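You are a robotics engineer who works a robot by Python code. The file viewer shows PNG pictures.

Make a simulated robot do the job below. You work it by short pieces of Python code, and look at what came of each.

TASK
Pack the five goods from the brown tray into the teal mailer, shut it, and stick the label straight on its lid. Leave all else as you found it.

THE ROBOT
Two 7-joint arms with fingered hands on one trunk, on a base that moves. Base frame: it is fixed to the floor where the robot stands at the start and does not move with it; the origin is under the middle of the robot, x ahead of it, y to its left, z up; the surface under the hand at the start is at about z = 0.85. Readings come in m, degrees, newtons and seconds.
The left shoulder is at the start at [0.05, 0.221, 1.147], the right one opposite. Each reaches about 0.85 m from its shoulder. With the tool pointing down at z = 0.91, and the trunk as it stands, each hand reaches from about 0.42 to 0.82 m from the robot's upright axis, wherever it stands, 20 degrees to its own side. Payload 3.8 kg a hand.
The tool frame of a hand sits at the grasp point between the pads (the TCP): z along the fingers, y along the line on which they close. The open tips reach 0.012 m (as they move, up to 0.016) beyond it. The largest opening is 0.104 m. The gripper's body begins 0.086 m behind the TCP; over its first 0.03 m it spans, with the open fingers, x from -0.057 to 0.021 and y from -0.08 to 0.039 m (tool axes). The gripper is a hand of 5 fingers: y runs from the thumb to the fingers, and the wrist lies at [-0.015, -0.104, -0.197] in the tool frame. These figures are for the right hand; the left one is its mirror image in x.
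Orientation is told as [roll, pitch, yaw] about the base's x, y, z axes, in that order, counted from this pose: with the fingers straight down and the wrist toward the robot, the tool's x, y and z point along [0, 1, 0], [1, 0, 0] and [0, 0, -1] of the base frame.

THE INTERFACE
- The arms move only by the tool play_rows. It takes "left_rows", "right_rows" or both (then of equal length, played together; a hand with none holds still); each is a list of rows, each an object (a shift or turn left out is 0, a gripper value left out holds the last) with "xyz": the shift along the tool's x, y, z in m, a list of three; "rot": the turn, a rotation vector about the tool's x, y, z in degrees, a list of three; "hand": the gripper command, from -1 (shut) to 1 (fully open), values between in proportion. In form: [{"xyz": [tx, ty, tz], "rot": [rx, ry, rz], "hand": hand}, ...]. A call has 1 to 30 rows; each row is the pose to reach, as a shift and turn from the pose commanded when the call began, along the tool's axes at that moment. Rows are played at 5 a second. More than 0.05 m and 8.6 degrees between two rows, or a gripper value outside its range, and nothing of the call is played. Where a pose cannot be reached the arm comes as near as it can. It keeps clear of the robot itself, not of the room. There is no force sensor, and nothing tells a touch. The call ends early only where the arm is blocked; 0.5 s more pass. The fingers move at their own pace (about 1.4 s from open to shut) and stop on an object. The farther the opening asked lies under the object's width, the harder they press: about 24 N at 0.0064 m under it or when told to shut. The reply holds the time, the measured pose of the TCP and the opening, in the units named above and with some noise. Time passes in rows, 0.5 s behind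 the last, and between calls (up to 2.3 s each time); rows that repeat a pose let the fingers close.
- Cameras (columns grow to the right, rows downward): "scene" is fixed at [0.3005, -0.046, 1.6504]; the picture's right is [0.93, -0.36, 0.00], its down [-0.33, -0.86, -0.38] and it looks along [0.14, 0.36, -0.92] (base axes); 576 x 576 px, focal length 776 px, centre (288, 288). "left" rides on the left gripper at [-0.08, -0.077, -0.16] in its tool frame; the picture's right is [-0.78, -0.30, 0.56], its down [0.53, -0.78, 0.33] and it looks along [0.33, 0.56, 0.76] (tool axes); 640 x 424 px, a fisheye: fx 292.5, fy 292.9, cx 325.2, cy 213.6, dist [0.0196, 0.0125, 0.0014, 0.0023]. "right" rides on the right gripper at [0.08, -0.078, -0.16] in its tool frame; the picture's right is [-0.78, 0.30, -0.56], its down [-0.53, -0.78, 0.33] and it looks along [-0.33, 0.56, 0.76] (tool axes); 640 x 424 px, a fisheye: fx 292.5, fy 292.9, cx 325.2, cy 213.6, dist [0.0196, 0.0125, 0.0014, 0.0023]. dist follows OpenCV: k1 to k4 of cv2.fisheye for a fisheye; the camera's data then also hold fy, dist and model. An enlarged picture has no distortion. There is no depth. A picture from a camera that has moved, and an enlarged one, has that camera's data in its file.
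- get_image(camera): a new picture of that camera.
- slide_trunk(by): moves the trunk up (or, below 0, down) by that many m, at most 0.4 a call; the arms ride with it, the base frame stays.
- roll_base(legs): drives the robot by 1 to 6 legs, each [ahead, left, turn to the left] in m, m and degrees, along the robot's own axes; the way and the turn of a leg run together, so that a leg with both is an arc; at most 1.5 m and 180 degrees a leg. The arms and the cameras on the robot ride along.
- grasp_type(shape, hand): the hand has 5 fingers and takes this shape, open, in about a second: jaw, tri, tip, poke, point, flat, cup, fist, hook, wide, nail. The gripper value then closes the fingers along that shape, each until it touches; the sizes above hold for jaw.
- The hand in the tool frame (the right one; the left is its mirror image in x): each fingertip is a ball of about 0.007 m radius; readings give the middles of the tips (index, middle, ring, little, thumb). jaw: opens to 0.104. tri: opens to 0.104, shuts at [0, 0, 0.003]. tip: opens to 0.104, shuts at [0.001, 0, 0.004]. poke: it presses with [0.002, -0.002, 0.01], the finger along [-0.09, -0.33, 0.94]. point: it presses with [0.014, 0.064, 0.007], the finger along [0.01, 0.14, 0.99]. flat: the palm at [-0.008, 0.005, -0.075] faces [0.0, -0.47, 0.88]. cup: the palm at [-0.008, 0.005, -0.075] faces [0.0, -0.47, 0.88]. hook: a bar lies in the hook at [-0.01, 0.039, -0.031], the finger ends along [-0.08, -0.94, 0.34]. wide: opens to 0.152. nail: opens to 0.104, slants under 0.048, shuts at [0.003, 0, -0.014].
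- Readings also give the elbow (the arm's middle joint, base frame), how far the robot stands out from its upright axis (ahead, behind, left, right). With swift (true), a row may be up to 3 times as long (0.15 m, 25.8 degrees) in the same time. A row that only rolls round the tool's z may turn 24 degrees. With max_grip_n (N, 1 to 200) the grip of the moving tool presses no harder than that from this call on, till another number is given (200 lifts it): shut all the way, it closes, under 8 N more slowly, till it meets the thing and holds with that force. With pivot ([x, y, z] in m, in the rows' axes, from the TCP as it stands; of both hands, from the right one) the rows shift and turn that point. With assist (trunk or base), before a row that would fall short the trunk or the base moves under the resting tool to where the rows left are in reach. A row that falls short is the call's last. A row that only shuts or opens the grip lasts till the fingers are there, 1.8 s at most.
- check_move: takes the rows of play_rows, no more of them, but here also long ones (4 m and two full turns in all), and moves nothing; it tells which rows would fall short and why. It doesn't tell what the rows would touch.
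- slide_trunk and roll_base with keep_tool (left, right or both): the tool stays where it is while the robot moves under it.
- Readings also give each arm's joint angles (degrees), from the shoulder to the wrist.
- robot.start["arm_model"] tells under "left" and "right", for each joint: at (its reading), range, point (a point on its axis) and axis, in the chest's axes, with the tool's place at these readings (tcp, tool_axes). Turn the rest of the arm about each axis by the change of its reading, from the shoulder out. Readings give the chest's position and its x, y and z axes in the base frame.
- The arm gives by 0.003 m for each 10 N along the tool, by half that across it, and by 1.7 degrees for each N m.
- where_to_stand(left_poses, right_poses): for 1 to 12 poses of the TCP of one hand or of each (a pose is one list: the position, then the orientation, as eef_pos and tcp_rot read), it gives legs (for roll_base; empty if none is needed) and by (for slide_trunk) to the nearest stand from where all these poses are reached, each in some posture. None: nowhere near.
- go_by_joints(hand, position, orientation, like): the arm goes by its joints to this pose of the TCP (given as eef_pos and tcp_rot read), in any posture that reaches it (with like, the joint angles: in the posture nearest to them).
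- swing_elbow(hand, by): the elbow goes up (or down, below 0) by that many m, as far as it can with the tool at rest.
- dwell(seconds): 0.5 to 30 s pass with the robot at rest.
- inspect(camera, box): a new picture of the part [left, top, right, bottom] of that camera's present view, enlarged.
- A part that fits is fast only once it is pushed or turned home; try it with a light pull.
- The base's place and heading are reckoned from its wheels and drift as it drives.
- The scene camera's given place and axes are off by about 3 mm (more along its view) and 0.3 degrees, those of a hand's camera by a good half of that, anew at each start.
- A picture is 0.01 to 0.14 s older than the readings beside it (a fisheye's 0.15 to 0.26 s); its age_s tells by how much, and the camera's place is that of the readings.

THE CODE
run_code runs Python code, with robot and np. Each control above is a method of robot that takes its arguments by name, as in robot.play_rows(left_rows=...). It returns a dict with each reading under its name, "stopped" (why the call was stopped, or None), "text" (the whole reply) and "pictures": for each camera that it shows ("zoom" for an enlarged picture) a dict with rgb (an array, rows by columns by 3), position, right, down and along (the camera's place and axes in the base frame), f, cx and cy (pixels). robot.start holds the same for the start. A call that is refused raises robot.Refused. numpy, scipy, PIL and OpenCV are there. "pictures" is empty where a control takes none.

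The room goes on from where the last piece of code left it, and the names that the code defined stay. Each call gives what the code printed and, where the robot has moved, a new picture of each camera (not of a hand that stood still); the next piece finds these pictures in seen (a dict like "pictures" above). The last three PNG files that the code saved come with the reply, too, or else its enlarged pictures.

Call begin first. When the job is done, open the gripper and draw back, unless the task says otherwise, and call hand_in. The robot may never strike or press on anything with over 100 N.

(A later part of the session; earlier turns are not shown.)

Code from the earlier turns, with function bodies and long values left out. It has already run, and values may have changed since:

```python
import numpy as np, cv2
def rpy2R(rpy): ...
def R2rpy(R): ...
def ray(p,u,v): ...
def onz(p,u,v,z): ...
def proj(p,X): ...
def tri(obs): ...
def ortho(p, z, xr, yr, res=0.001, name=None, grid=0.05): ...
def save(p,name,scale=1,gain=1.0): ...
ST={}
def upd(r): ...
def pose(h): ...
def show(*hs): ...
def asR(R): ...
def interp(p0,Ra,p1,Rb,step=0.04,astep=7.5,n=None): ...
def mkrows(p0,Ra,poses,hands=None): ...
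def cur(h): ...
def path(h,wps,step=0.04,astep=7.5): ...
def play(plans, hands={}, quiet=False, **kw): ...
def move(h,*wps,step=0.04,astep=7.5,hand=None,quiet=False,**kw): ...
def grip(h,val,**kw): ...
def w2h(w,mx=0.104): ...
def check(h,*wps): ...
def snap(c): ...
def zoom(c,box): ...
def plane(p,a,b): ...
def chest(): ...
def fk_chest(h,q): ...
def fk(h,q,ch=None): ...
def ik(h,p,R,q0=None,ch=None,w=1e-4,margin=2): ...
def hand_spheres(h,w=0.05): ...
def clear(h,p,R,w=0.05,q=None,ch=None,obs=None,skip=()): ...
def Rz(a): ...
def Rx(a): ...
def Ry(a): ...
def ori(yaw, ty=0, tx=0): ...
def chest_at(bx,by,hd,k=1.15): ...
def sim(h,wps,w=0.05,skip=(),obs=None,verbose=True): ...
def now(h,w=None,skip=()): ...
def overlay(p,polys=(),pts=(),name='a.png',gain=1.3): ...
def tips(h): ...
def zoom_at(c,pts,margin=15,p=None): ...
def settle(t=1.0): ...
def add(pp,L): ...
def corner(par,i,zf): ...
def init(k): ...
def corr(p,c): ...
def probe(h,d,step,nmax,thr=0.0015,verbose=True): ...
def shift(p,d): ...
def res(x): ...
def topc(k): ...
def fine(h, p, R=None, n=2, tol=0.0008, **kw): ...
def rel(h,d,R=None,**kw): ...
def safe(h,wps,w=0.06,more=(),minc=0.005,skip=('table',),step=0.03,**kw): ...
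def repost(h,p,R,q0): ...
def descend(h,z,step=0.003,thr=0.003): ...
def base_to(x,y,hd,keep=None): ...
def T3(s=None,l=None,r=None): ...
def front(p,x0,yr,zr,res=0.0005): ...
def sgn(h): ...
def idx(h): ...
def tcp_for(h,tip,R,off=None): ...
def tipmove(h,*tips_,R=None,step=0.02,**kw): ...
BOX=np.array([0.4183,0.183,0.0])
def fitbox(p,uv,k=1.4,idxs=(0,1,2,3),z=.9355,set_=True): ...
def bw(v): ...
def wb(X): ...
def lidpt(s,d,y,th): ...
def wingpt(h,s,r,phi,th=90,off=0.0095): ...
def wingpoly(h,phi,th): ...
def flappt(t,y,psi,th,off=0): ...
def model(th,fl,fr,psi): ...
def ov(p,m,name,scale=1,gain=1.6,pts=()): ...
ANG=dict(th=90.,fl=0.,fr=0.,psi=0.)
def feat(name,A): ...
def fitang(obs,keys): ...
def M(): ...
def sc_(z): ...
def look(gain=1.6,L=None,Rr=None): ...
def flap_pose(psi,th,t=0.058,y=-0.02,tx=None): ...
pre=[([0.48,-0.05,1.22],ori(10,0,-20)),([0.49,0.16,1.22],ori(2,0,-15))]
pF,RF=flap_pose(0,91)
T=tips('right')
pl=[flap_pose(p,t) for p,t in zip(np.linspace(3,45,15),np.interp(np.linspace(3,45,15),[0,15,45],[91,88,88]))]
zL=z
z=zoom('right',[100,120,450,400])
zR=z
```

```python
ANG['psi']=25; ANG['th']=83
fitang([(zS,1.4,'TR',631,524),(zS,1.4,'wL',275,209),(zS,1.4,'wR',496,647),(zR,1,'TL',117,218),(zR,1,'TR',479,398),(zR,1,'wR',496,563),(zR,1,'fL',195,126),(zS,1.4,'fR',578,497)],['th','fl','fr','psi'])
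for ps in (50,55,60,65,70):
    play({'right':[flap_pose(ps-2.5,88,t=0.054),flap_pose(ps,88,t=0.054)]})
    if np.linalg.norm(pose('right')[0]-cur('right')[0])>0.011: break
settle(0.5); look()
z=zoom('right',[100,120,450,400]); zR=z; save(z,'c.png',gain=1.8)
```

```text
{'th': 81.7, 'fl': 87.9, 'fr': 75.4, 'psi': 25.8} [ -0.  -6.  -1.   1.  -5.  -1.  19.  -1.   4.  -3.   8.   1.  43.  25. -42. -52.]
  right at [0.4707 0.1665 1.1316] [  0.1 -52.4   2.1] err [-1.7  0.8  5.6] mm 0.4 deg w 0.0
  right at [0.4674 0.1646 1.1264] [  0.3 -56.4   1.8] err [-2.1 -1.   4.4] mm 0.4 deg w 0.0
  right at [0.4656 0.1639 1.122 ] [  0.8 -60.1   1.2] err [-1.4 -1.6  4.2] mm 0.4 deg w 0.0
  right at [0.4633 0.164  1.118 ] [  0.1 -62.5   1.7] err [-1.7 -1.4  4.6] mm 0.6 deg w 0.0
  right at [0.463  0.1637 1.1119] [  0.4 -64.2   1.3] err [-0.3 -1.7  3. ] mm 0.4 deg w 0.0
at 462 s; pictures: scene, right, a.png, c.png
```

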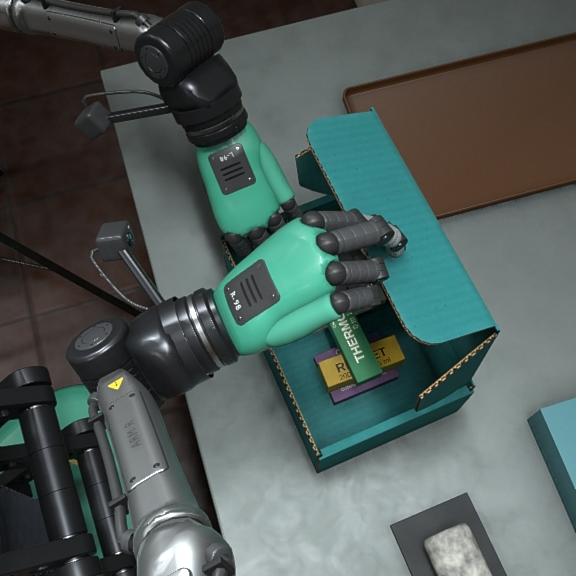

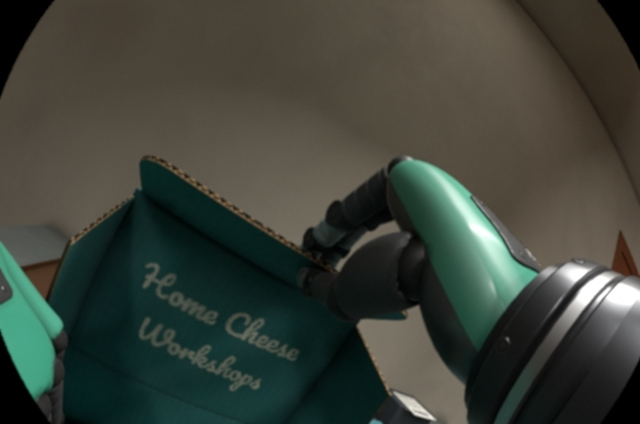

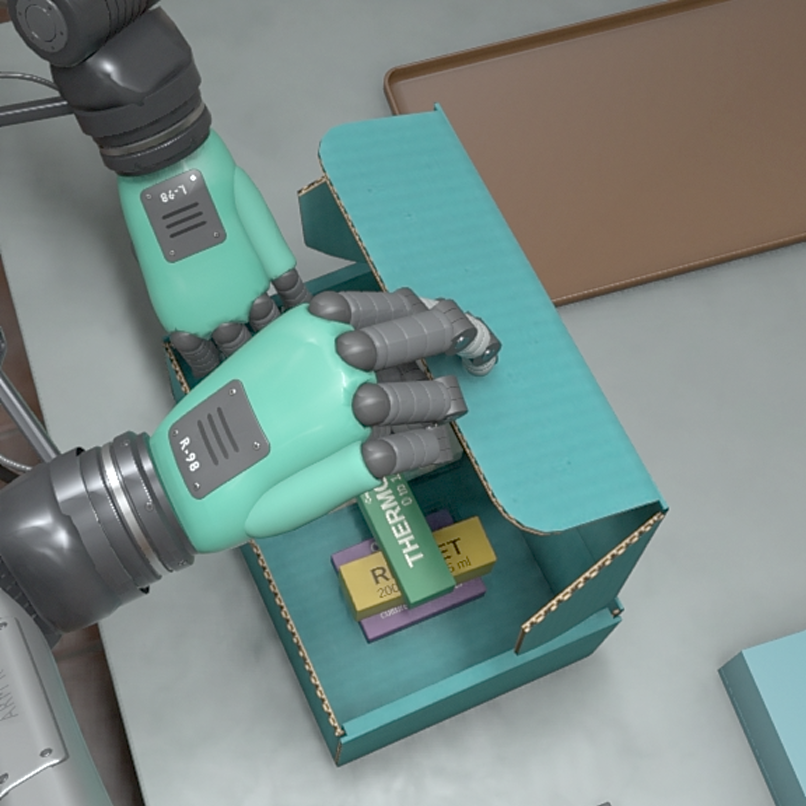

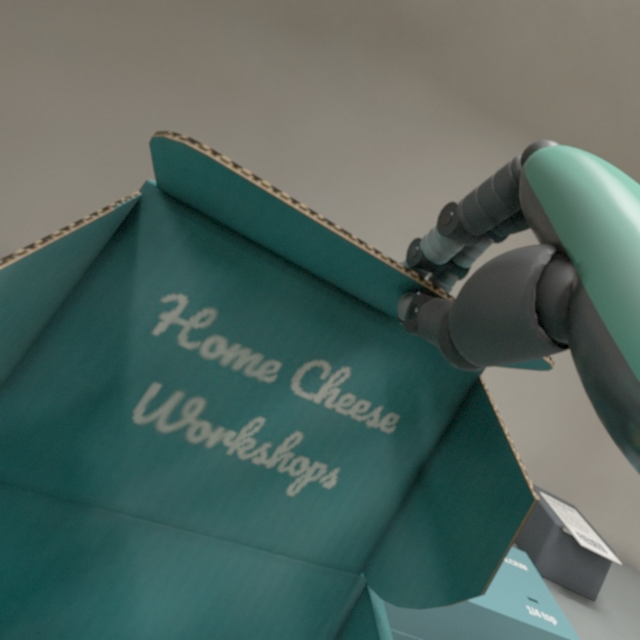

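```python
for ps in (80,90,100):
    play({'right':[flap_pose(p,88,t=0.053) for p in np.linspace(ps-7.5,ps,4)]})
    if np.linalg.norm(pose('right')[0]-cur('right')[0])>0.009: break
settle(0.5); look(); show('right')
z=zoom('right',[80,120,450,400]); zR=z; save(z,'c.png',gain=1.8)
```

```text
right at [0.4603 0.164  1.1019] [  0.4 -68.4   1.7] err [-1.7 -1.3  2.5] mm 0.4 deg w 0.0
  right at [0.4605 0.1648 1.0929] [  0.7 -72.7   1.5] err [-1.  -0.5  2.9] mm 0.7 deg w 0.0
  right at [0.4605 0.1638 1.0848] [  0.9 -76.7   1.4] err [-2.1 -1.6  4.2] mm 0.8 deg w 0.0
right [0.4607, 0.1638, 1.0848] [0.7, -76.7, 1.5] w 0.0 q [123.5, 16.2, -134.0, 130.1, -12.6, -114.8, 128.1] elb [0.2829, -0.0985, 1.2521]
t 466.7 base [-0.0355, 0.1858, -0.6] trunk [-0.225, 0.232] stopped None
at 467 s; pictures: scene, right, a.png, c.png
```

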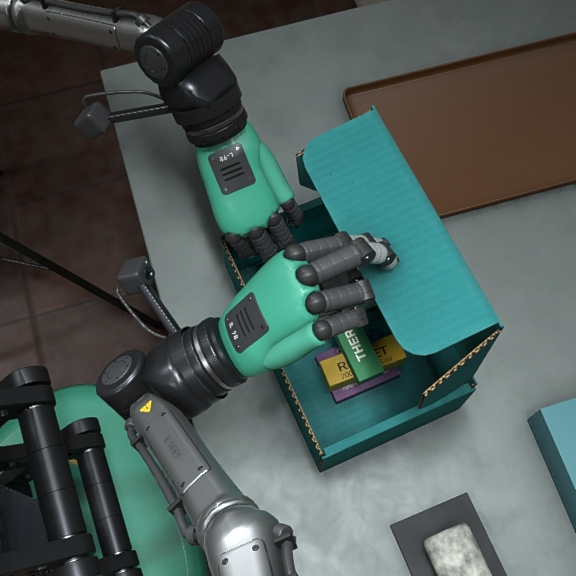

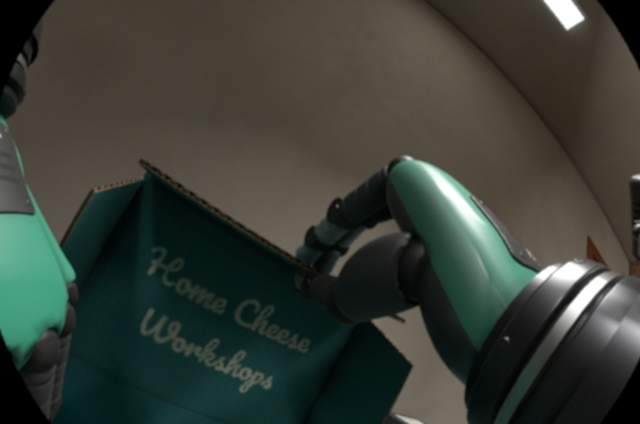

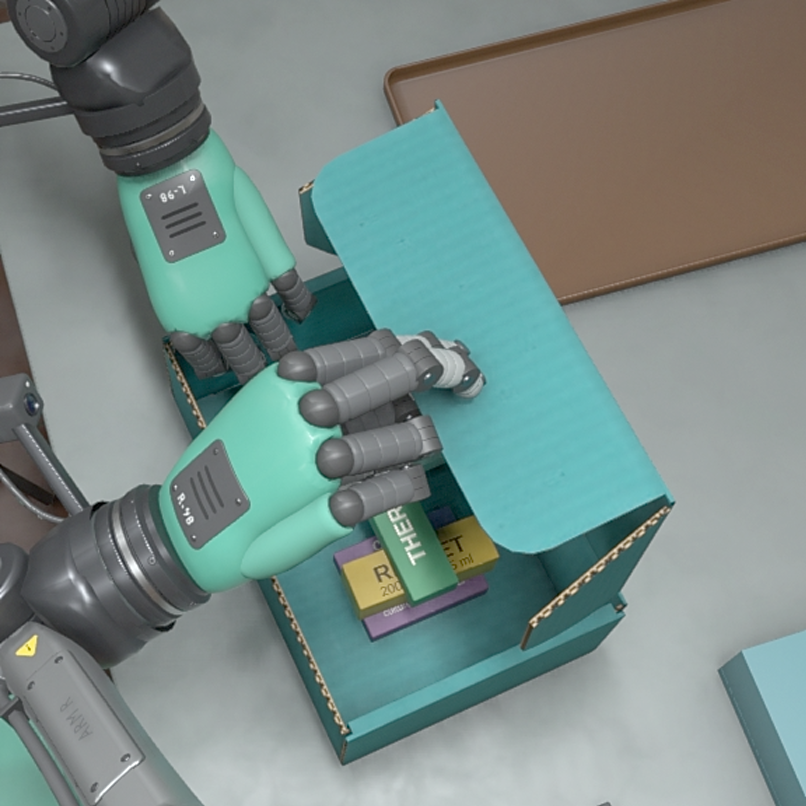

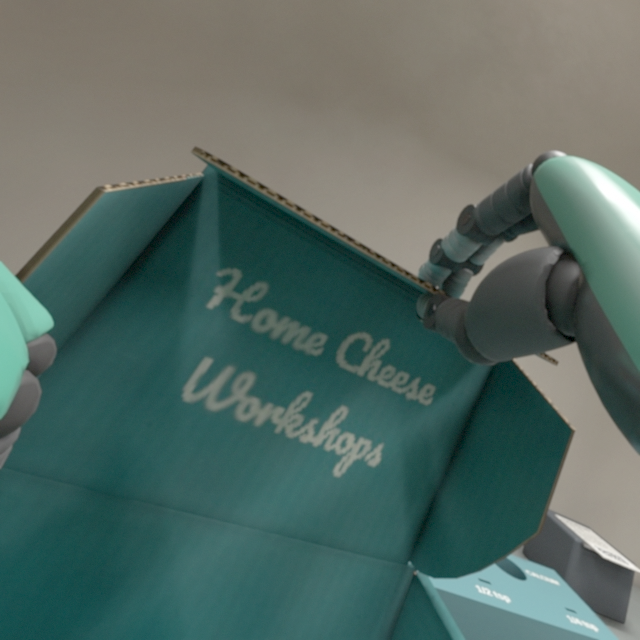

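```python
for ps in (88,78,68):
    play({'right':[flap_pose(p,89,t=0.053) for p in np.linspace(ps+7.5,ps,4)]})
grip('right',w2h(0.04))
p,R=cur('right'); move('right',(p-R[:,2]*0.05,R),step=0.012); show('right')
look()
z=zoom('right',[80,120,450,400]); zR=z; save(z,'c.png',gain=1.8)
```

```text
right at [0.4633 0.1652 1.0959] [  0.3 -71.5   1.7] err [-0.9 -0.2  3. ] mm 0.3 deg w 0.0
  right at [0.4661 0.165  1.1039] [ -0.2 -67.2   2.3] err [ 0.9 -0.5  1.6] mm 0.1 deg w 0.0
  right at [0.4673 0.1648 1.1118] [ -0.2 -63.1   2.4] err [-0.5 -0.7  0.5] mm 0.2 deg w 0.0
  right width 0.0407 None
  right at [0.4232 0.1622 1.134 ] [ -0.2 -63.3   2.2] err [-0.  -1.8  0.1] mm 0.1 deg w 0.0407
right [0.4232, 0.1622, 1.134] [-0.2, -63.3, 2.2] w 0.0407 q [121.9, 30.0, -113.6, 141.7, 1.0, -106.7, 110.9] elb [0.2545, -0.159, 1.2567]
t 473.6 base [-0.0355, 0.1858, -0.6] trunk [-0.229, 0.228] stopped None
at 474 s; pictures: scene, right, a.png, c.png
```

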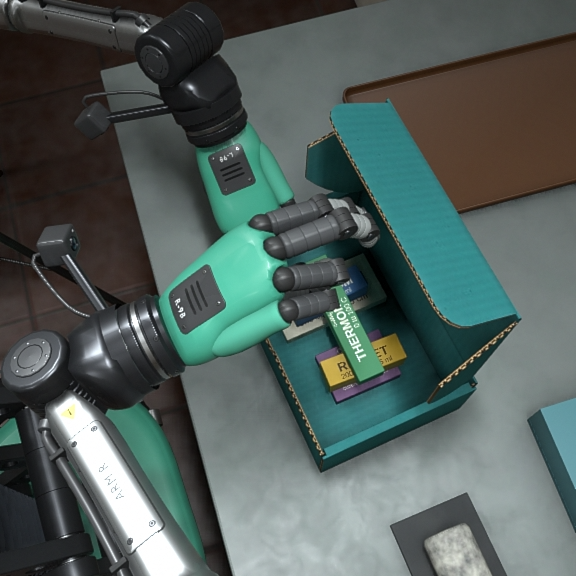

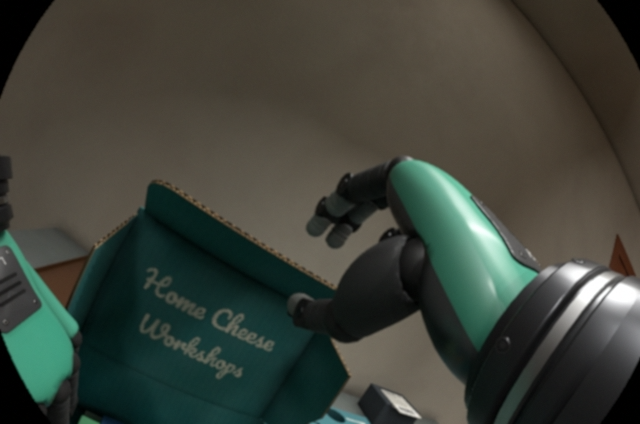

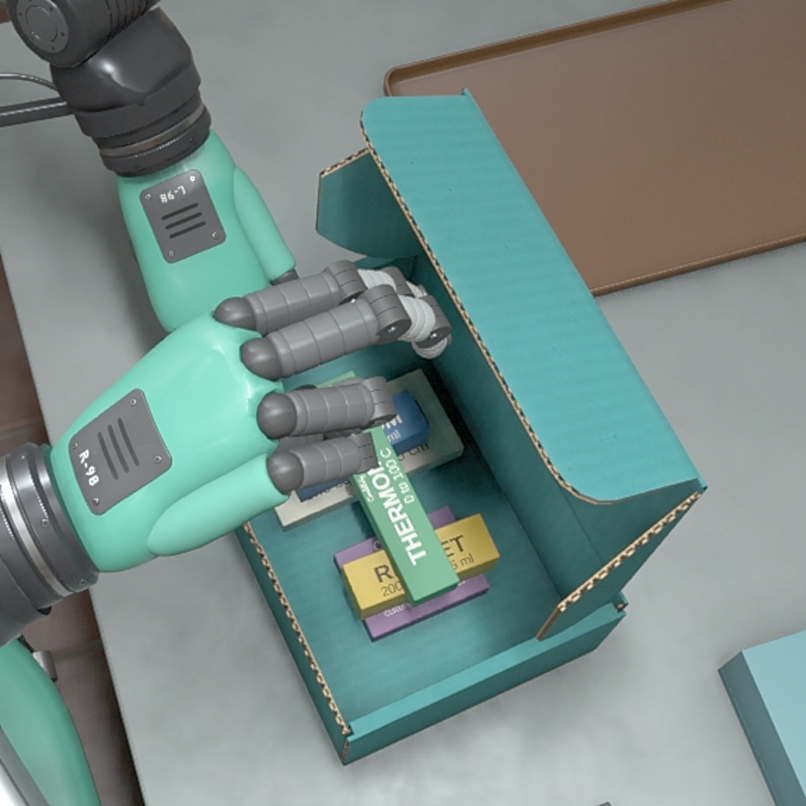

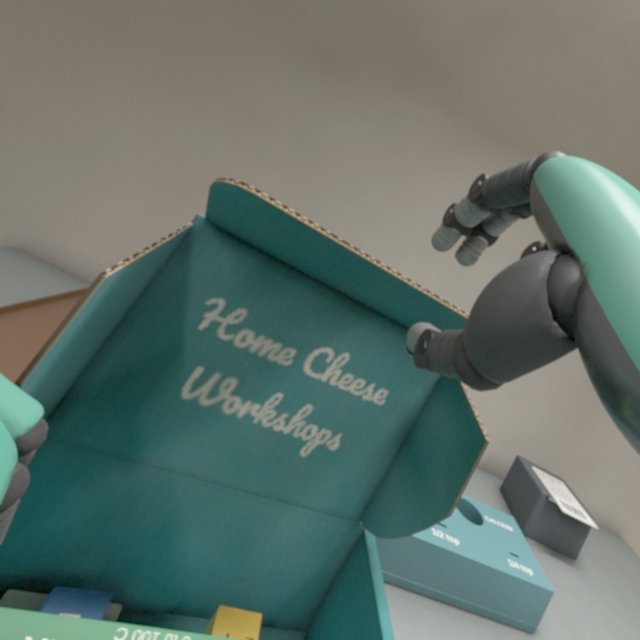

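```python
safe('right',[([0.42,0.02,1.16],ori(30,0,-40)),([0.42,-0.10,1.13],ori(70,0,-20))],w=0.04,skip=('table','lid','wingL','wingR'))
rel('left',[0,0,0.005]); move('left',(cur('left')[0]+[-0.022,0,0],ori(-95,12)),step=0.004,astep=0.5); settle(0.5)
grip('left',w2h(0.035))
rel('left',[-0.004,0,0.045],step=0.012)
move('left',([0.34,0.38,1.05],ori(-80,12)),step=0.025)
for h in ('left','right'):
    upd(robot.grasp_type(shape='poke',hand=h))
settle(1); show()
for h in ('left','right'): print(ST[h+'_fingertips'])
look(L=[100,0,440,260],Rr=[100,0,440,260])
```

```text
sim right min (0.176, 'wF', 30, array([0.423, 0.135, 1.139]), np.float64(0.0259)) maxerr 0.0414 qend [107.  83. -81.  99. 139. -73. -53.] elb [ 0.072 -0.32   1.172]
right hand would fall short: row 1, 2 (row 1: joint 4 at its end (1 is at the shoulder); short by 0.136 m and 34.0 degrees; another posture of the arm reaches the last pose; with assist the robot looks for a place from which the rows are in reach)
right fingertips at the last pose, as now bent (base frame): [[0.421, -0.072, 1.135], [0.437, -0.078, 1.135], [0.435, -0.133, 1.18], [0.444, -0.14, 1.185], [0.411, -0.124, 1.118]]
Traceback (most recent call last):
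  File "code105", line 2, in <module>
    safe('right',[([0.42,0.02,1.16],ori(30,0,-40)),([0.42,-0.10,1.13],ori(70,0,-20))],w=0.04,skip=('table','lid','wingL','wingR'))
    ~~~~^^^^^^^^^^^^^^^^^^^^^^^^^^^^^^^^^^^^^^^^^^^^^^^^^^^^^^^^^^^^^^^^^^^^^^^^^^^^^^^^^^^^^^^^^^^^^^^^^^^^^^^^^^^^^^^^^^^^^^^^^^
  File "code46", line 9, in safe
    print(t); raise RuntimeError('not safe')
              ^^^^^^^^^^^^^^^^^^^^^^^^^^^^^^
RuntimeError: not safe
at 474 s; pictures: scene
```

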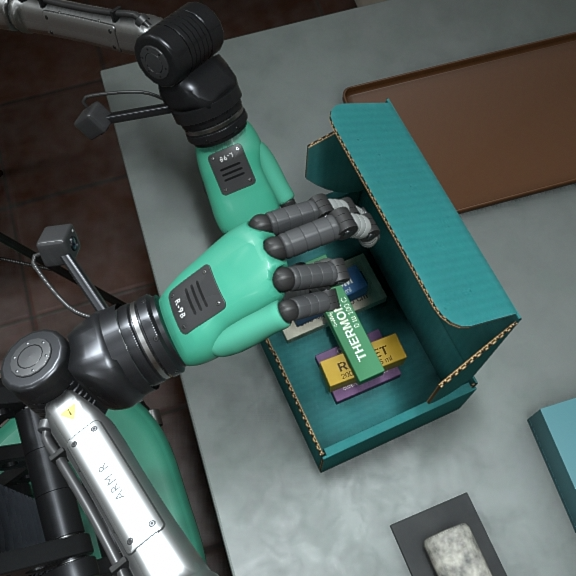

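```python
safe('right',[([0.43,0.16,1.18],ori(10,0,-35)),([0.48,0.02,1.19],ori(45,0,-20)),([0.44,-0.10,1.13],ori(75,0,-20))],w=0.04,skip=('table','lid','wingL','wingR'))
rel('left',[0,0,0.005]); move('left',(cur('left')[0]+[-0.022,0,0],ori(-95,12)),step=0.004,astep=0.5); settle(0.5)
grip('left',w2h(0.035))
rel('left',[-0.004,0,0.045],step=0.012)
move('left',([0.34,0.38,1.05],ori(-80,12)),step=0.025)
for h in ('left','right'):
    upd(robot.grasp_type(shape='poke',hand=h))
settle(1); show()
for h in ('left','right'): print(ST[h+'_fingertips'])
look(L=[100,0,440,260],Rr=[100,0,440,260])
```

```text
sim right min (0.191, 'wF', 30, array([0.425, 0.163, 1.149]), np.float64(0.0016)) maxerr 0.0016 qend [107.  76. -81.  90. 141. -77. -58.] elb [ 0.103 -0.312  1.176]
  right at [ 0.4391 -0.1008  1.1296] [ -0.2 -20.   75.2] err [-0.9 -0.8 -0.4] mm 0.2 deg w 0.0405
clear right [('wR', (0.232, 21)), ('wF', (0.249, 21)), ('wL', (0.413, 21))] q [109.1, 76.5, -84.2, 90.6, 141.8, -76.6, -59.2] elb [0.1011, -0.3092, 1.181]
  left at [0.3975 0.3002 0.9167] [ 12.2   0.1 -92.7] err [-0.7 -0.8  0.1] mm 0.3 deg w 0.004
  left at [0.3751 0.3014 0.9165] [ 12.1   0.1 -95.1] err [-1.1  0.4 -0.1] mm 0.2 deg w 0.0024
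  left width 0.0347 None
  left at [0.3714 0.3015 0.9618] [ 12.2   0.1 -95.1] err [-0.8  0.5  0.2] mm 0.2 deg w 0.0351
  left at [0.3389 0.3786 1.0507] [ 12.1   0.1 -80.3] err [-1.1 -1.4  0.7] mm 0.3 deg w 0.0351
left [0.3387, 0.3788, 1.0506] [12.2, 0.1, -80.3] w 0.0 q [44.2, 78.5, -16.4, 132.8, 107.2, -74.2, -34.0] elb [0.0775, 0.69, 1.1203]
right [0.4407, -0.1016, 1.1297] [-0.1, -19.8, 75.1] w 0.0001 q [109.3, 76.4, -84.2, 90.5, 141.6, -76.8, -58.9] elb [0.1011, -0.314, 1.1797]
t 489.5 base [-0.0355, 0.1858, -0.6] trunk [-0.233, 0.223] stopped None
[[-0.0018, 0.0003, 0.0036], [0.0088, -0.004, -0.0476], [0.0249, -0.0072, -0.0547], [0.0369, -0.0079, -0.0624], [-0.0058, -0.0023, -0.0421]]
[[0.0015, 0.0003, 0.004], [-0.0091, -0.004, -0.0467], [-0.0249, -0.0069, -0.0546], [-0.0369, -0.0089, -0.0622], [0.0061, -0.0031, -0.0408]]
at 490 s; pictures: scene, right, left, a.png, b.png, c.png
```

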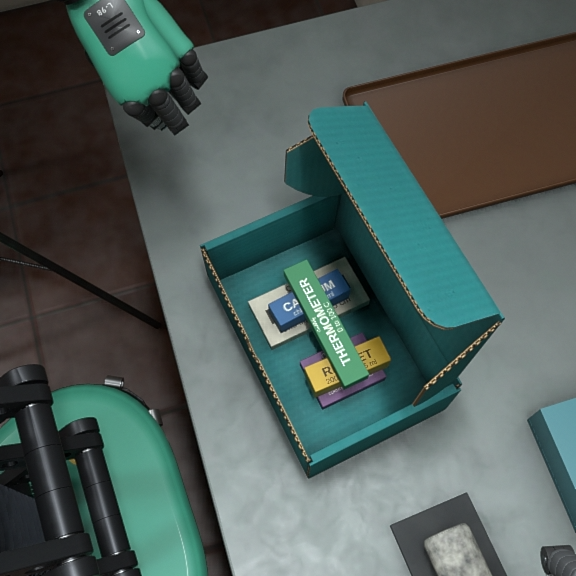

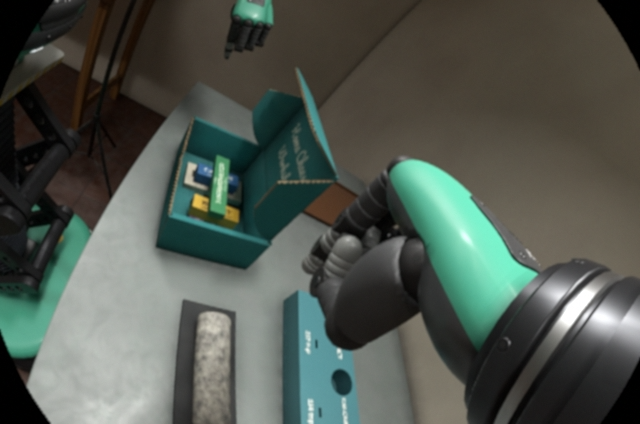

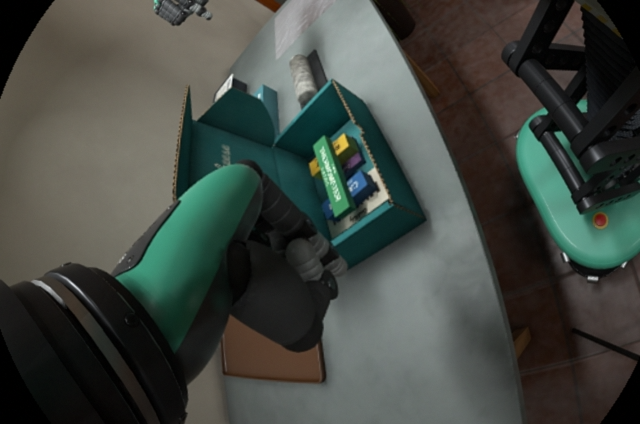

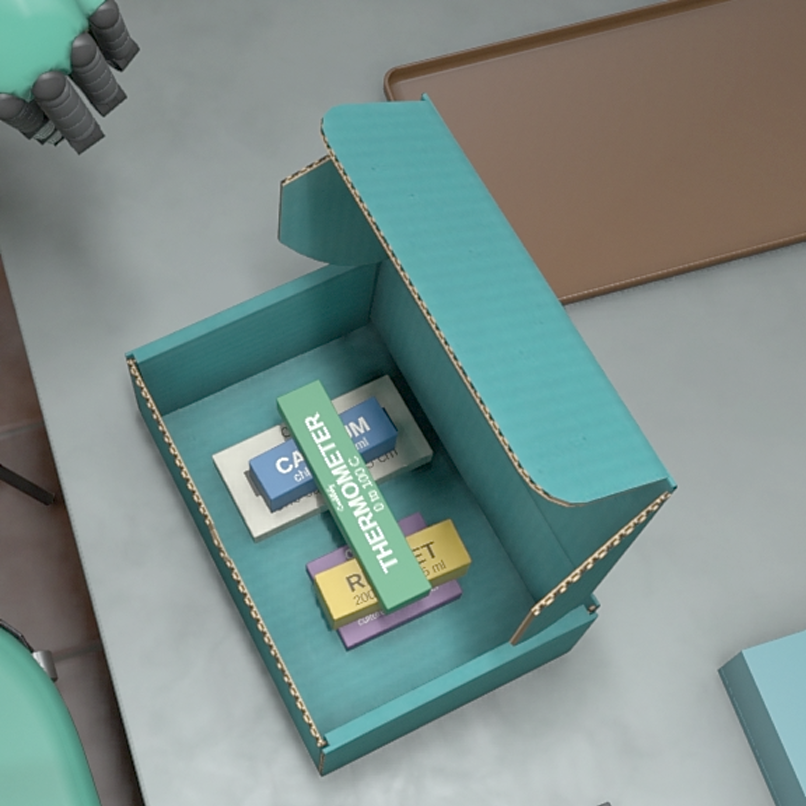

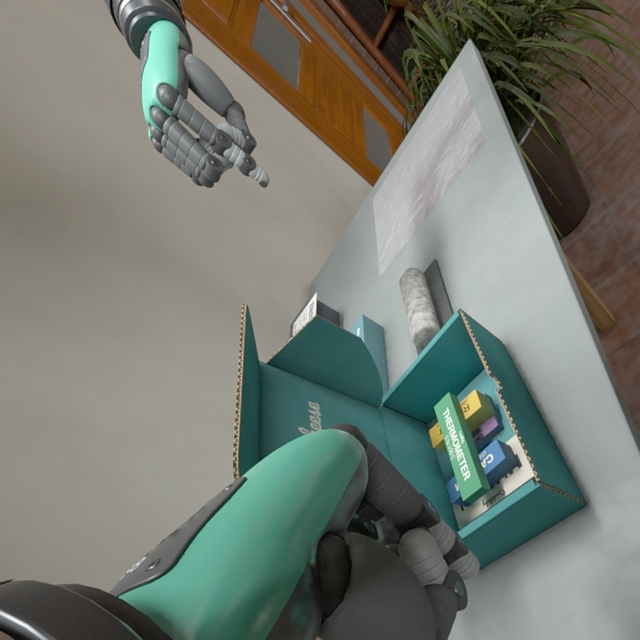

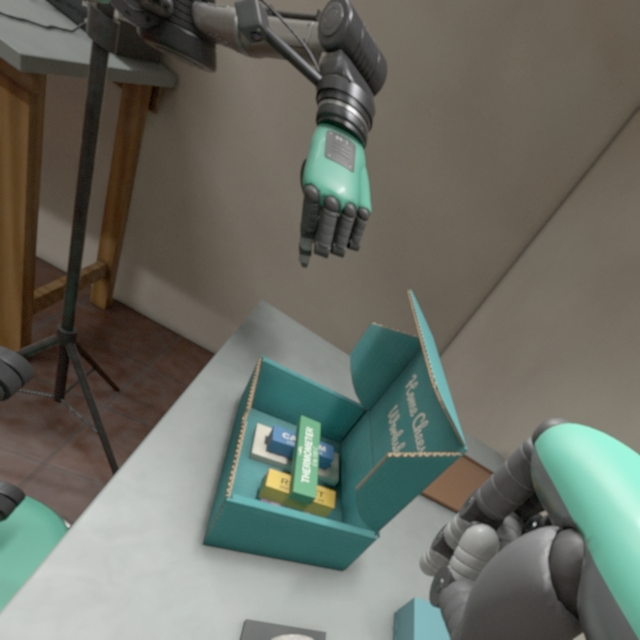

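```python
fitbox(zS,[(125,355),(322,749),(598,616)],idxs=(0,1,2))
print('FR',tri([(zS,322/1.4,749/1.4),(zR,226,501),(zL,460,309)]),'FL',tri([(zS,125/1.4,355/1.4),(zR,262,357),(zL,540,485)]))
ANG.update(th=93,psi=65)
fitang([(zS,1.4,'TR',674,487),(zS,1.4,'TL',426,95),(zS,1.4,'wL',281,182),(zS,1.4,'wR',533,610),(zR,1,'TR',466,452),(zR,1,'wR',388,454),(zR,1,'wL',372,323),(zR,1,'fL',409,291),(zL,1,'fR',245,305),(zL,1,'wR',316,316)],['th','fl','fr','psi'])
ov(zS,M(),'a.png',1.4); ov(zL,M(),'b.png'); ov(zR,M(),'c.png')
def flapC(psi,th,t=0.048,y=0.015): return flappt(t,y,psi,th,off=0.0085)
def Lori(th): return ori(-70,0,np.interp(th,[28,93],[-45,-15]))
h='left'
wps=[(tcp_for(h,flapC(ps,th),Lori(th)),Lori(th)) for th,ps in ((93,45),(93,65),(80,85),(60,85),(45,90),(30,108),(22,106))]
q=np.array(ST['left_joint angles'])
for p,R in wps:
    q,e=ik(h,p,R,q0=q,w=1e-3); print(p.round(3),np.round(q),round(e,4),fk(h,q)[2][3].round(2))
check('left',([0.36,0.33,1.17],Lori(93)),*wps)
```

```text
box [0.4277 0.1861 5.527 ] res mm [ 0.5  1.1  1.  -1.9 -1.5  0.8]
FR (array([0.3594, 0.0551, 0.9346]), [3.2, 3.8, 1.7]) FL (array([0.3373, 0.301 , 0.9354]), [0.8, 0.5, 1.6])
{'th': 94.5, 'fl': 88.1, 'fr': 75.8, 'psi': 65.8} [ 0. -8.  1. -1. -4.  2. -3.  3.  2. -5.  2. -3. -0. -3.  1.  2. -0.  5. -1. -5.]
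[0.487 0.209 1.136] [ 79.  32. -41.  95.  89. -79. -14.] 0.0 [0.27 0.54 1.1 ]
[0.475 0.207 1.124] [ 77.  33. -41.  99.  89. -78. -13.] 0.0 [0.26 0.55 1.09]
[0.43  0.203 1.096] [ 65.  40. -37. 115.  88. -69.  -9.] 0.0 [0.22 0.58 1.05]
[0.381 0.199 1.061] [ 47.  49. -31. 130.  86. -54. -11.] 0.0 [0.16 0.62 1.02]
[0.357 0.197 1.021] [ 30.  54. -28. 135.  86. -41. -19.] 0.0 [0.11 0.63 1.  ]
[0.354 0.197 0.971] [ 15.  51. -24. 132.  94. -32. -41.] 0.0 [0.06 0.63 0.97]
[0.349 0.197 0.95 ] [ 10.  50. -24. 131.  97. -31. -49.] 0.0 [0.05 0.62 0.96]
every row is in reach
left fingertips at the last pose, as now bent (base frame): [[0.347, 0.194, 0.947], [0.344, 0.234, 0.98], [0.357, 0.247, 0.983], [0.366, 0.256, 0.988], [0.332, 0.224, 0.976]]
at 490 s; pictures: scene, a.png, b.png, c.png
```

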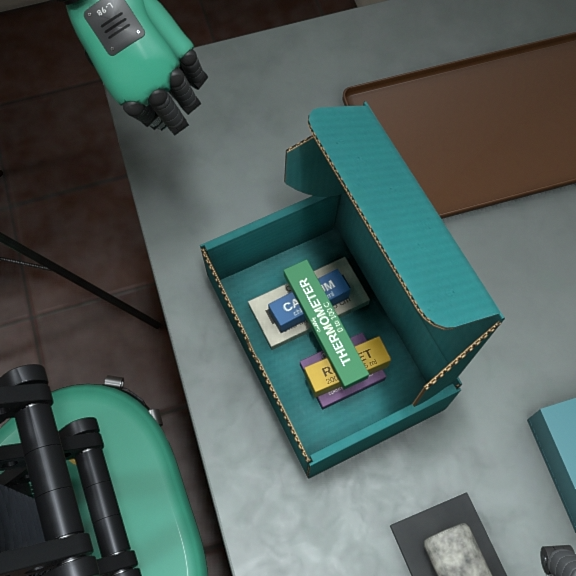

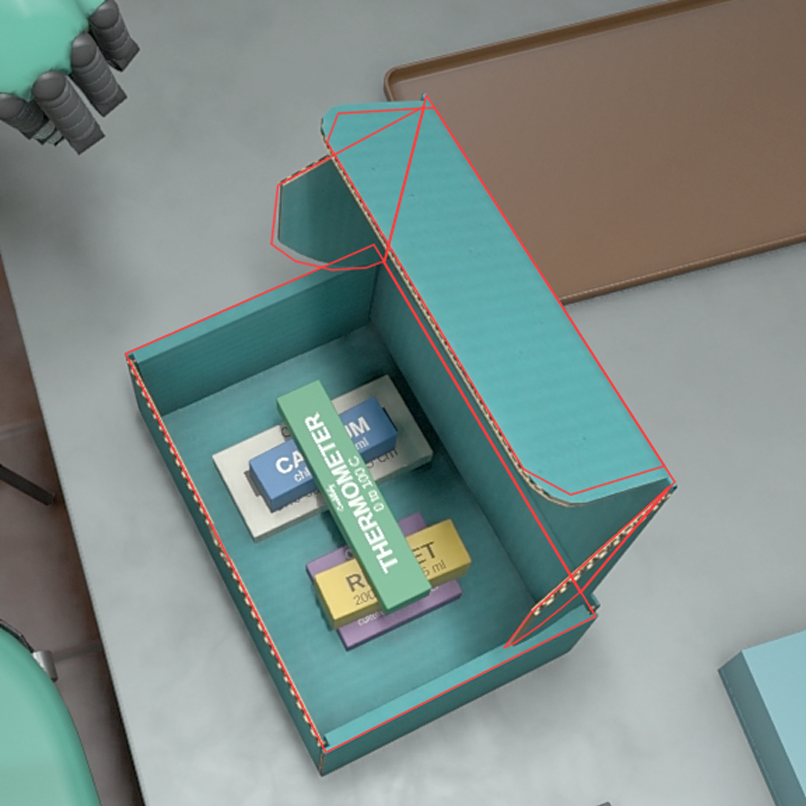

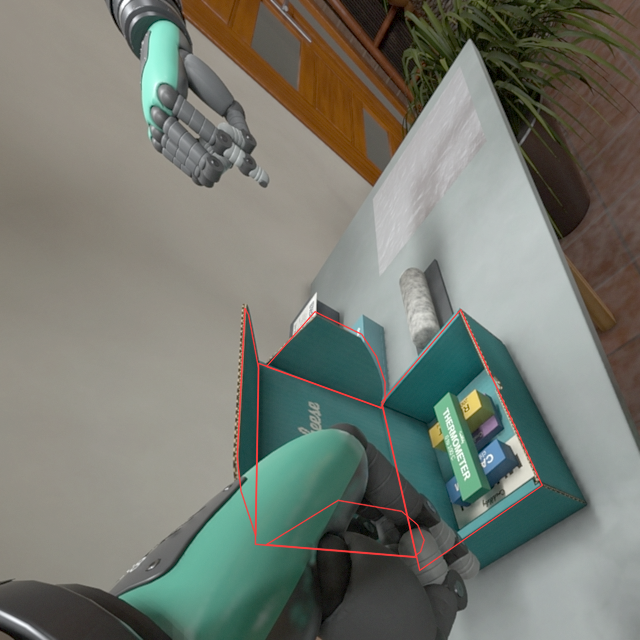

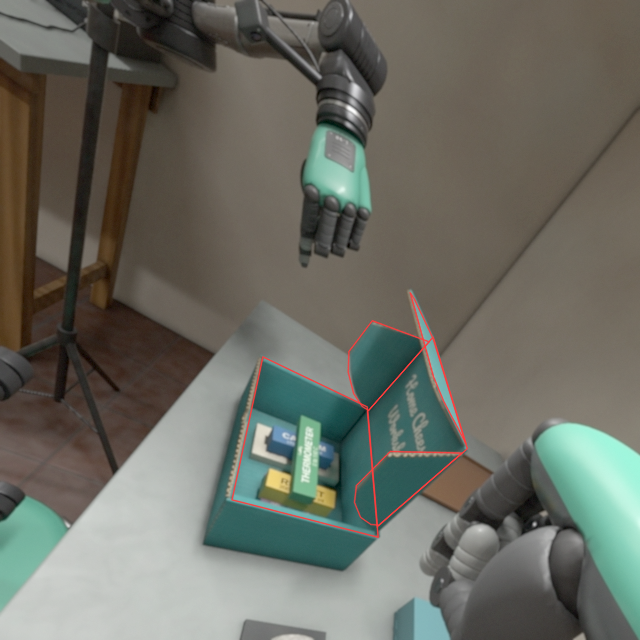

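```python
def poke_spheres(h):
    S=[(0.003,0.006,-0.014,.008),(0.005,0.015,-0.037,.009),(0.007,0.028,-0.075,.011),(0.006,-0.003,-0.041,.008),(0.005,-0.03,-0.043,.011),(0,-0.035,-0.08,.02)]
    for x,z in ((-0.01,-0.04),(-0.027,-0.045),(-0.044,-0.052)):
        S+=[(x,0.03,z,.01),(x,0.005,z,.01),(x,0.028,-0.075,.012)]
    S+=[(-0.035,0.0,-0.10,.025),(-0.015,-0.06,-0.153,.046),(-0.015,-0.104,-0.197,.046),(0.085,-0.086,-0.171,.03)]
    S=np.array(S)
    if h=='left': S[:,0]*=-1
    return S
def plate_pts(th,psi):
    P=[lidpt(s,-0.0015,y,th) for s in np.linspace(0,.155,16) for y in np.linspace(-.11,.11,23)]
    P+=[flappt(t,y,psi,th,.0015) for t in np.linspace(0,.076,9) for y in np.linspace(-.105,.105,22)]
    P+=[bw([x,y,.9355]) for x in (-.079,.079) for y in np.linspace(-.124,.124,25)]+[bw([x,y,.9355]) for y in (-.124,.124) for x in np.linspace(-.079,.079,16)]
    return np.array(P)
def pclear(h,p,R,th,psi):
    S=poke_spheres(h); X=S[:,:3]@R.T+p; P=plate_pts(th,psi)
    d=np.linalg.norm(X[:,None]-P[None],axis=2).min(1)-S[:,3]; return round(float(d.min()),3),int(d.argmin())
def Lori(th): return ori(BOX[2]+np.interp(th,[30,93],[-45,-70]),0,np.interp(th,[30,93],[-55,-12]))
def lidC(th,s=0.07,y=-0.025): return lidpt(s,-0.0085,y,th)
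def Rori(th): return ori(BOX[2]+90,np.interp(th,[30,65],[0,12]),-12)
print(Rori(65)[:,2])
ch=chest_at(-0.10,0.135,0)
q=np.array([70,35,-40,95,89,-79,-14.])
for th,ps in ((94,66),(80,85),(60,85),(45,90),(35,104),(30,108),(22,106)):
    R=Lori(th); p=tcp_for('left',flapC(ps,th),R); q,e=ik('left',p,R,q0=q,w=1e-3,ch=ch); print('L',th,p.round(3),np.round(q),round(e,4),fk('left',q,ch)[2][3].round(2),pclear('left',p,R,th,ps))
q=np.array([70,35,-40,95,89,-79,-44.])
for th,ps in ((65,85),(45,90),(30,108),(22,106),(0,91)):
    R=Rori(th); p=tcp_for('right',lidC(th),R); q,e=ik('right',p,R,q0=q,w=1e-3,ch=ch); print('R',th,p.round(3),np.round(q),round(e,4),fk('right',q,ch)[2][3].round(2),pclear('right',p,R,th,ps))
```

```text
[-0.2224  0.1874 -0.9568]
L 94 [0.478 0.208 1.124] [ 83.  31. -40.  84.  87. -83. -19.] 0.0 [0.21 0.49 1.1 ] (0.015, 0)
L 80 [0.43  0.204 1.096] [ 67.  41. -34. 107.  83. -71.  -9.] 0.0 [0.16 0.54 1.05] (0.018, 0)
L 60 [0.38  0.2   1.061] [ 40.  50. -22. 130.  69. -51.   2.] 0.0 [0.08 0.57 0.99] (0.017, 0)
L 45 [0.355 0.197 1.02 ] [ 14.  46. -13. 140.  51. -37.   4.] 0.0 [0.   0.56 0.94] (0.016, 0)
L 35 [0.352 0.197 0.986] [  0.  41. -12. 139.  42. -24.  -1.] 0.0 [-0.05  0.54  0.92] (0.005, 13)
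L 30 [0.352 0.197 0.971] [ -4.  39. -13. 138.  39. -17.  -4.] 0.0 [-0.07  0.53  0.91] (0.001, 12)
L 22 [0.347 0.197 0.95 ] [ -6.  40. -15. 136.  39. -13.  -5.] 0.0 [-0.08  0.54  0.92] (-0.002, 12)
R 65 [0.488 0.166 1.007] [ 88.   1. -43.  33.  94. -94. -60.] 0.0 [ 0.24 -0.07  1.11] (0.01, 0)
R 45 [0.466 0.164 0.996] [ 77.  10. -43.  59.  92. -89. -53.] 0.0 [ 0.23 -0.12  1.06] (0.013, 0)
R 30 [0.453 0.162 0.983] [ 72.  15. -43.  71.  90. -85. -52.] 0.0 [ 0.22 -0.14  1.04] (0.015, 0)
R 22 [0.448 0.162 0.975] [ 70.  15. -43.  73.  90. -85. -52.] 0.0 [ 0.22 -0.14  1.03] (0.016, 0)
R 0 [0.44  0.161 0.949] [ 67.  17. -43.  75.  89. -83. -53.] 0.0 [ 0.21 -0.15  1.02] (0.018, 0)
at 490 s; pictures: none, as the robot has not moved
```

```python
ch=chest_at(-0.12,0.135,0)
out=[]
for yw in (-60,-45,-35,-25):
  for ty in (-10,0,15):
    for tx in (-40,-55,-70):
        R=ori(BOX[2]+yw,ty,tx); p=tcp_for('left',flapC(106,23),R); q,e=ik('left',p,R,q0=[0,40,-12,130,42,-24,0],w=1e-3,ch=ch)
        c=pclear('left',p,R,23,106); wz=(R@np.array([.015,-.135,-.228])+p)[2]
        if c[0]>0.006 and e<0.002: print(yw,ty,tx,c,np.round(q),fk('left',q,ch)[2][3].round(2),round(wz,2))
```

```text
-45 15 -55 (0.009, 13) [ -0.  41. -19. 134.  32. -14. -11.] [-0.07  0.54  0.92] 0.98
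-45 15 -70 (0.011, 13) [  1.  47. -26. 125.  28.  14.  -6.] [-0.07  0.56  0.93] 0.91
-35 0 -70 (0.011, 12) [-10.  27. -19. 129.  30.   6. -13.] [-0.12  0.48  0.89] 0.9
-35 15 -40 (0.009, 9) [  4.  24. -22. 141.   7. -49.   0.] [-0.06  0.47  0.87] 1.04
-35 15 -55 (0.013, 0) [ -8.  23. -17. 138.  15. -22. -12.] [-0.11  0.46  0.88] 0.98
-35 15 -70 (0.015, 0) [ -8.  31. -20. 129.  25.   6. -18.] [-0.11  0.5   0.89] 0.91
-25 -10 -70 (0.013, 0) [-17.   7. -18. 130.  26.   4. -18.] [-0.17  0.38  0.87] 0.9
-25 0 -55 (0.012, 12) [-15.   4. -17. 138.   6. -24.  -8.] [-0.15  0.37  0.87] 0.97
-25 0 -70 (0.015, 0) [-16.  10. -18. 130.  23.   3. -22.] [-0.16  0.4   0.87] 0.9
-25 15 -40 (0.01, 6) [  1.  13. -26. 142. -12. -54.   3.] [-0.08  0.41  0.86] 1.04
-25 15 -55 (0.013, 0) [-13.   7. -19. 139.  -1. -24. -15.] [-0.15  0.38  0.87] 0.98
-25 15 -70 (0.015, 0) [-15.  15. -18. 131.  17.   2. -27.] [-0.15  0.42  0.87] 0.91
at 490 s; pictures: none, as the robot has not moved
```

```python
def Lori(th): return ori(BOX[2]+np.interp(th,[30,93],[-45,-70]),np.interp(th,[30,93],[15,0]),np.interp(th,[30,93],[-60,-12]))
r=base_to(-0.105,0.135,ST['robot x, y, heading'][2],keep='both'); settle(0.5)
z=zoom('left',[100,0,440,260]); ov(z,M(),'b.png'); z=zoom('right',[100,0,440,300]); ov(z,M(),'c.png')
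wps=[(tcp_for('left',flapC(ps,th),Lori(th)),Lori(th)) for th,ps in ((94.5,45),(94.5,66),(80,85),(60,85),(45,90),(30,108),(22,106))]
check('left',([0.36,0.33,1.17],Lori(94)),*wps)
```

```text
None ['chest position: [-0.0965, 0.1366, 1.1624]', 'chest axes: [[0.9915, -0.0081, -0.1302], [0.0082, 1.0, 0.0002], [0.1302, -0.0013, 0.9915]]']
left [0.3406, 0.3796, 1.0495] [12.2, 0.1, -80.3] w 0.0 q [50.9, 69.4, -20.9, 115.3, 103.6, -83.3, -44.9] elb [0.0438, 0.6241, 1.0914]
right [0.4422, -0.1018, 1.13] [-0.1, -19.8, 75.0] w 0.0001 q [109.5, 61.1, -86.4, 78.1, 140.6, -73.3, -58.8] elb [0.0986, -0.3289, 1.1939]
t 492.2 base [-0.1066, 0.1315, -0.4] trunk [-0.234, 0.222] stopped None
every row is in reach
left fingertips at the last pose, as now bent (base frame): [[0.347, 0.193, 0.949], [0.315, 0.226, 0.972], [0.318, 0.243, 0.978], [0.32, 0.256, 0.983], [0.311, 0.212, 0.966]]
at 493 s; pictures: scene, b.png, c.png
```

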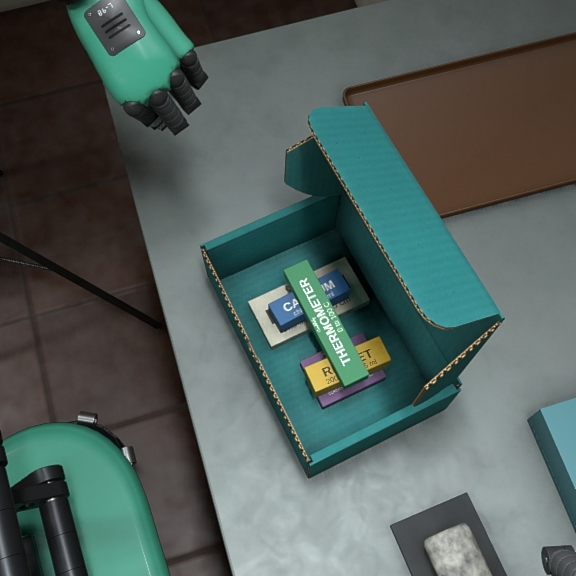

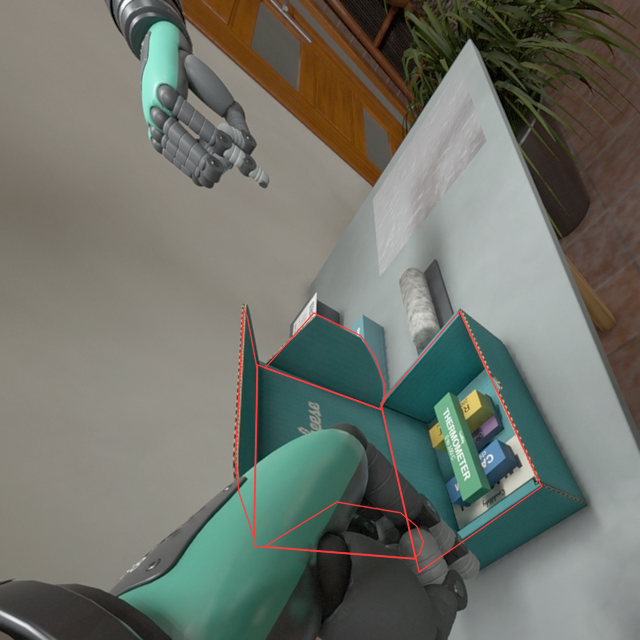

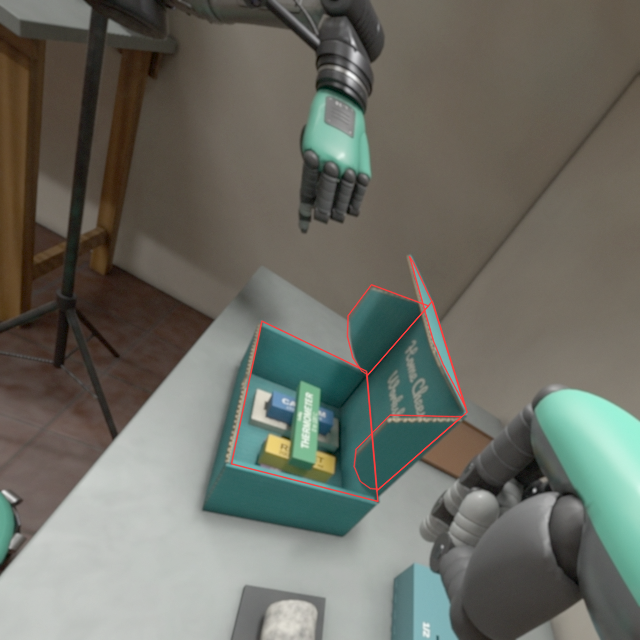

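```python
def Lpose(th,ps,t=0.048): R=Lori(th); return tcp_for('left',flapC(ps,th,t),R),R
move('left',([0.36,0.33,1.17],Lori(94)),(Lpose(94.5,66)[0]+[0.005,0,0.03],Lori(94)),step=0.03)
move('left',Lpose(94.5,64),step=0.006)
pl=[Lpose(t,p) for t,p in zip(np.linspace(94,75,14),np.interp(np.linspace(94,75,14),[75,86,94],[85,82,68]))]
play({'left':pl}); settle(0.5)
look(); z=zoom('right',[130,20,380,290]); zR=z; ov(z,model(75,88,76,85),'c.png'); ov(zS,model(75,88,76,85),'a.png',1.4)
```

```text
left at [0.4822 0.2075 1.1551] [  0.1 -11.9 -64.4] err [-1.9 -0.3  0.7] mm 0.2 deg w 0.0
  left at [0.4783 0.2073 1.1264] [  0.2 -12.  -64.4] err [-1.9 -0.6  0.7] mm 0.2 deg w 0.0
  left at [0.4153 0.201  1.092 ] [  4.8 -25.7 -59.5] err [-0.7 -1.4  3. ] mm 0.1 deg w 0.0
at 501 s; pictures: scene, left, c.png, a.png
```

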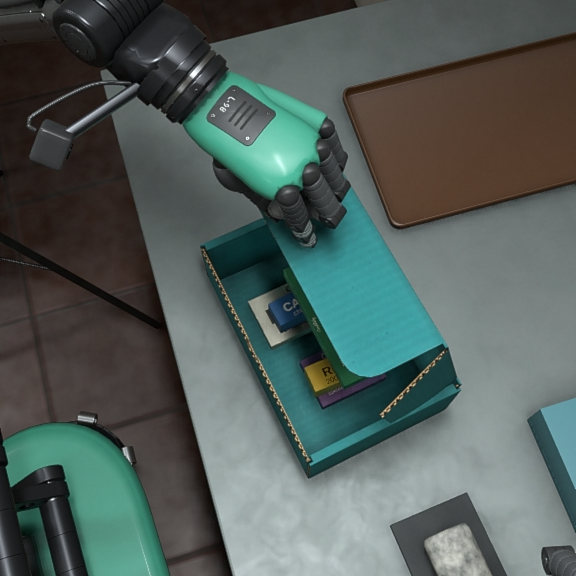

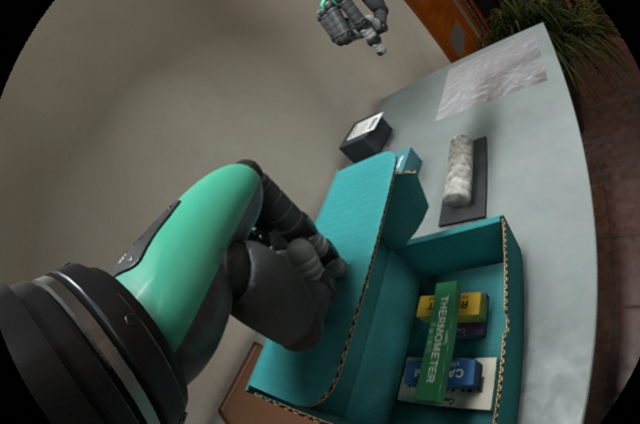

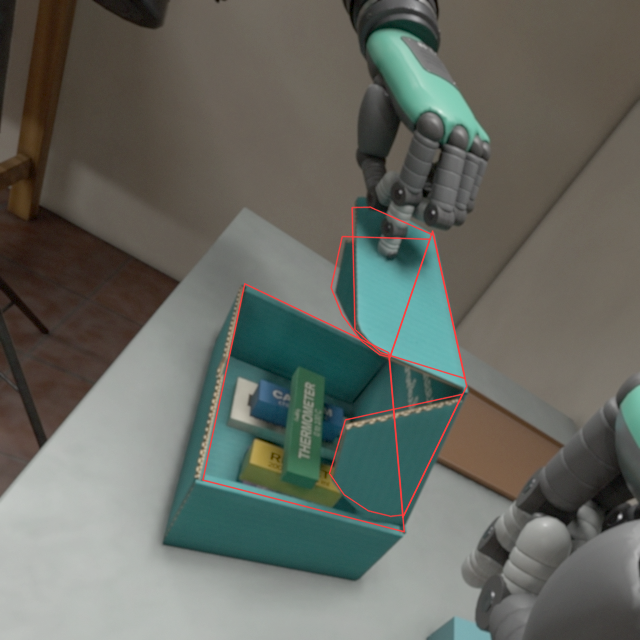

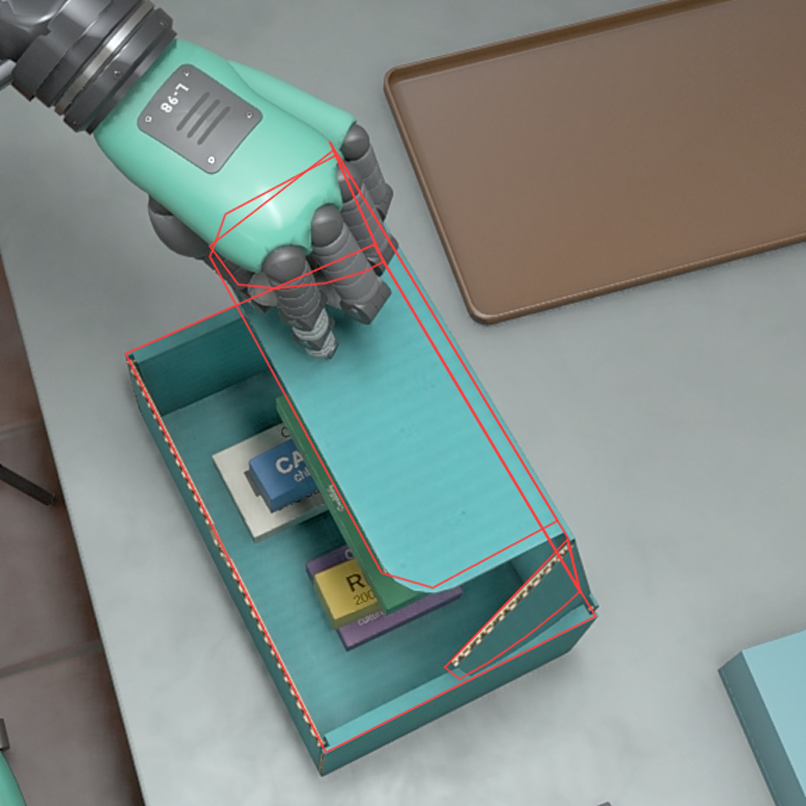

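```python
pl=[Lpose(t,85) for t in np.linspace(73.5,60,10)]
play({'left':pl}); settle(0.5)
look(); z=zoom('right',[140,110,330,290]); zR=z; save(z,'c.png',gain=1.7); ov(zS,model(60,88,80,85),'a.png',1.4)
z=zoom('left',[330,120,560,330]); save(z,'b.png',gain=1.7)
```

```text
left at [0.3785 0.1993 1.0608] [  9.7 -36.8 -57.5] err [-1.4 -0.1  0.1] mm 0.3 deg w 0.0
at 504 s; pictures: scene, left, c.png, a.png, b.png
```

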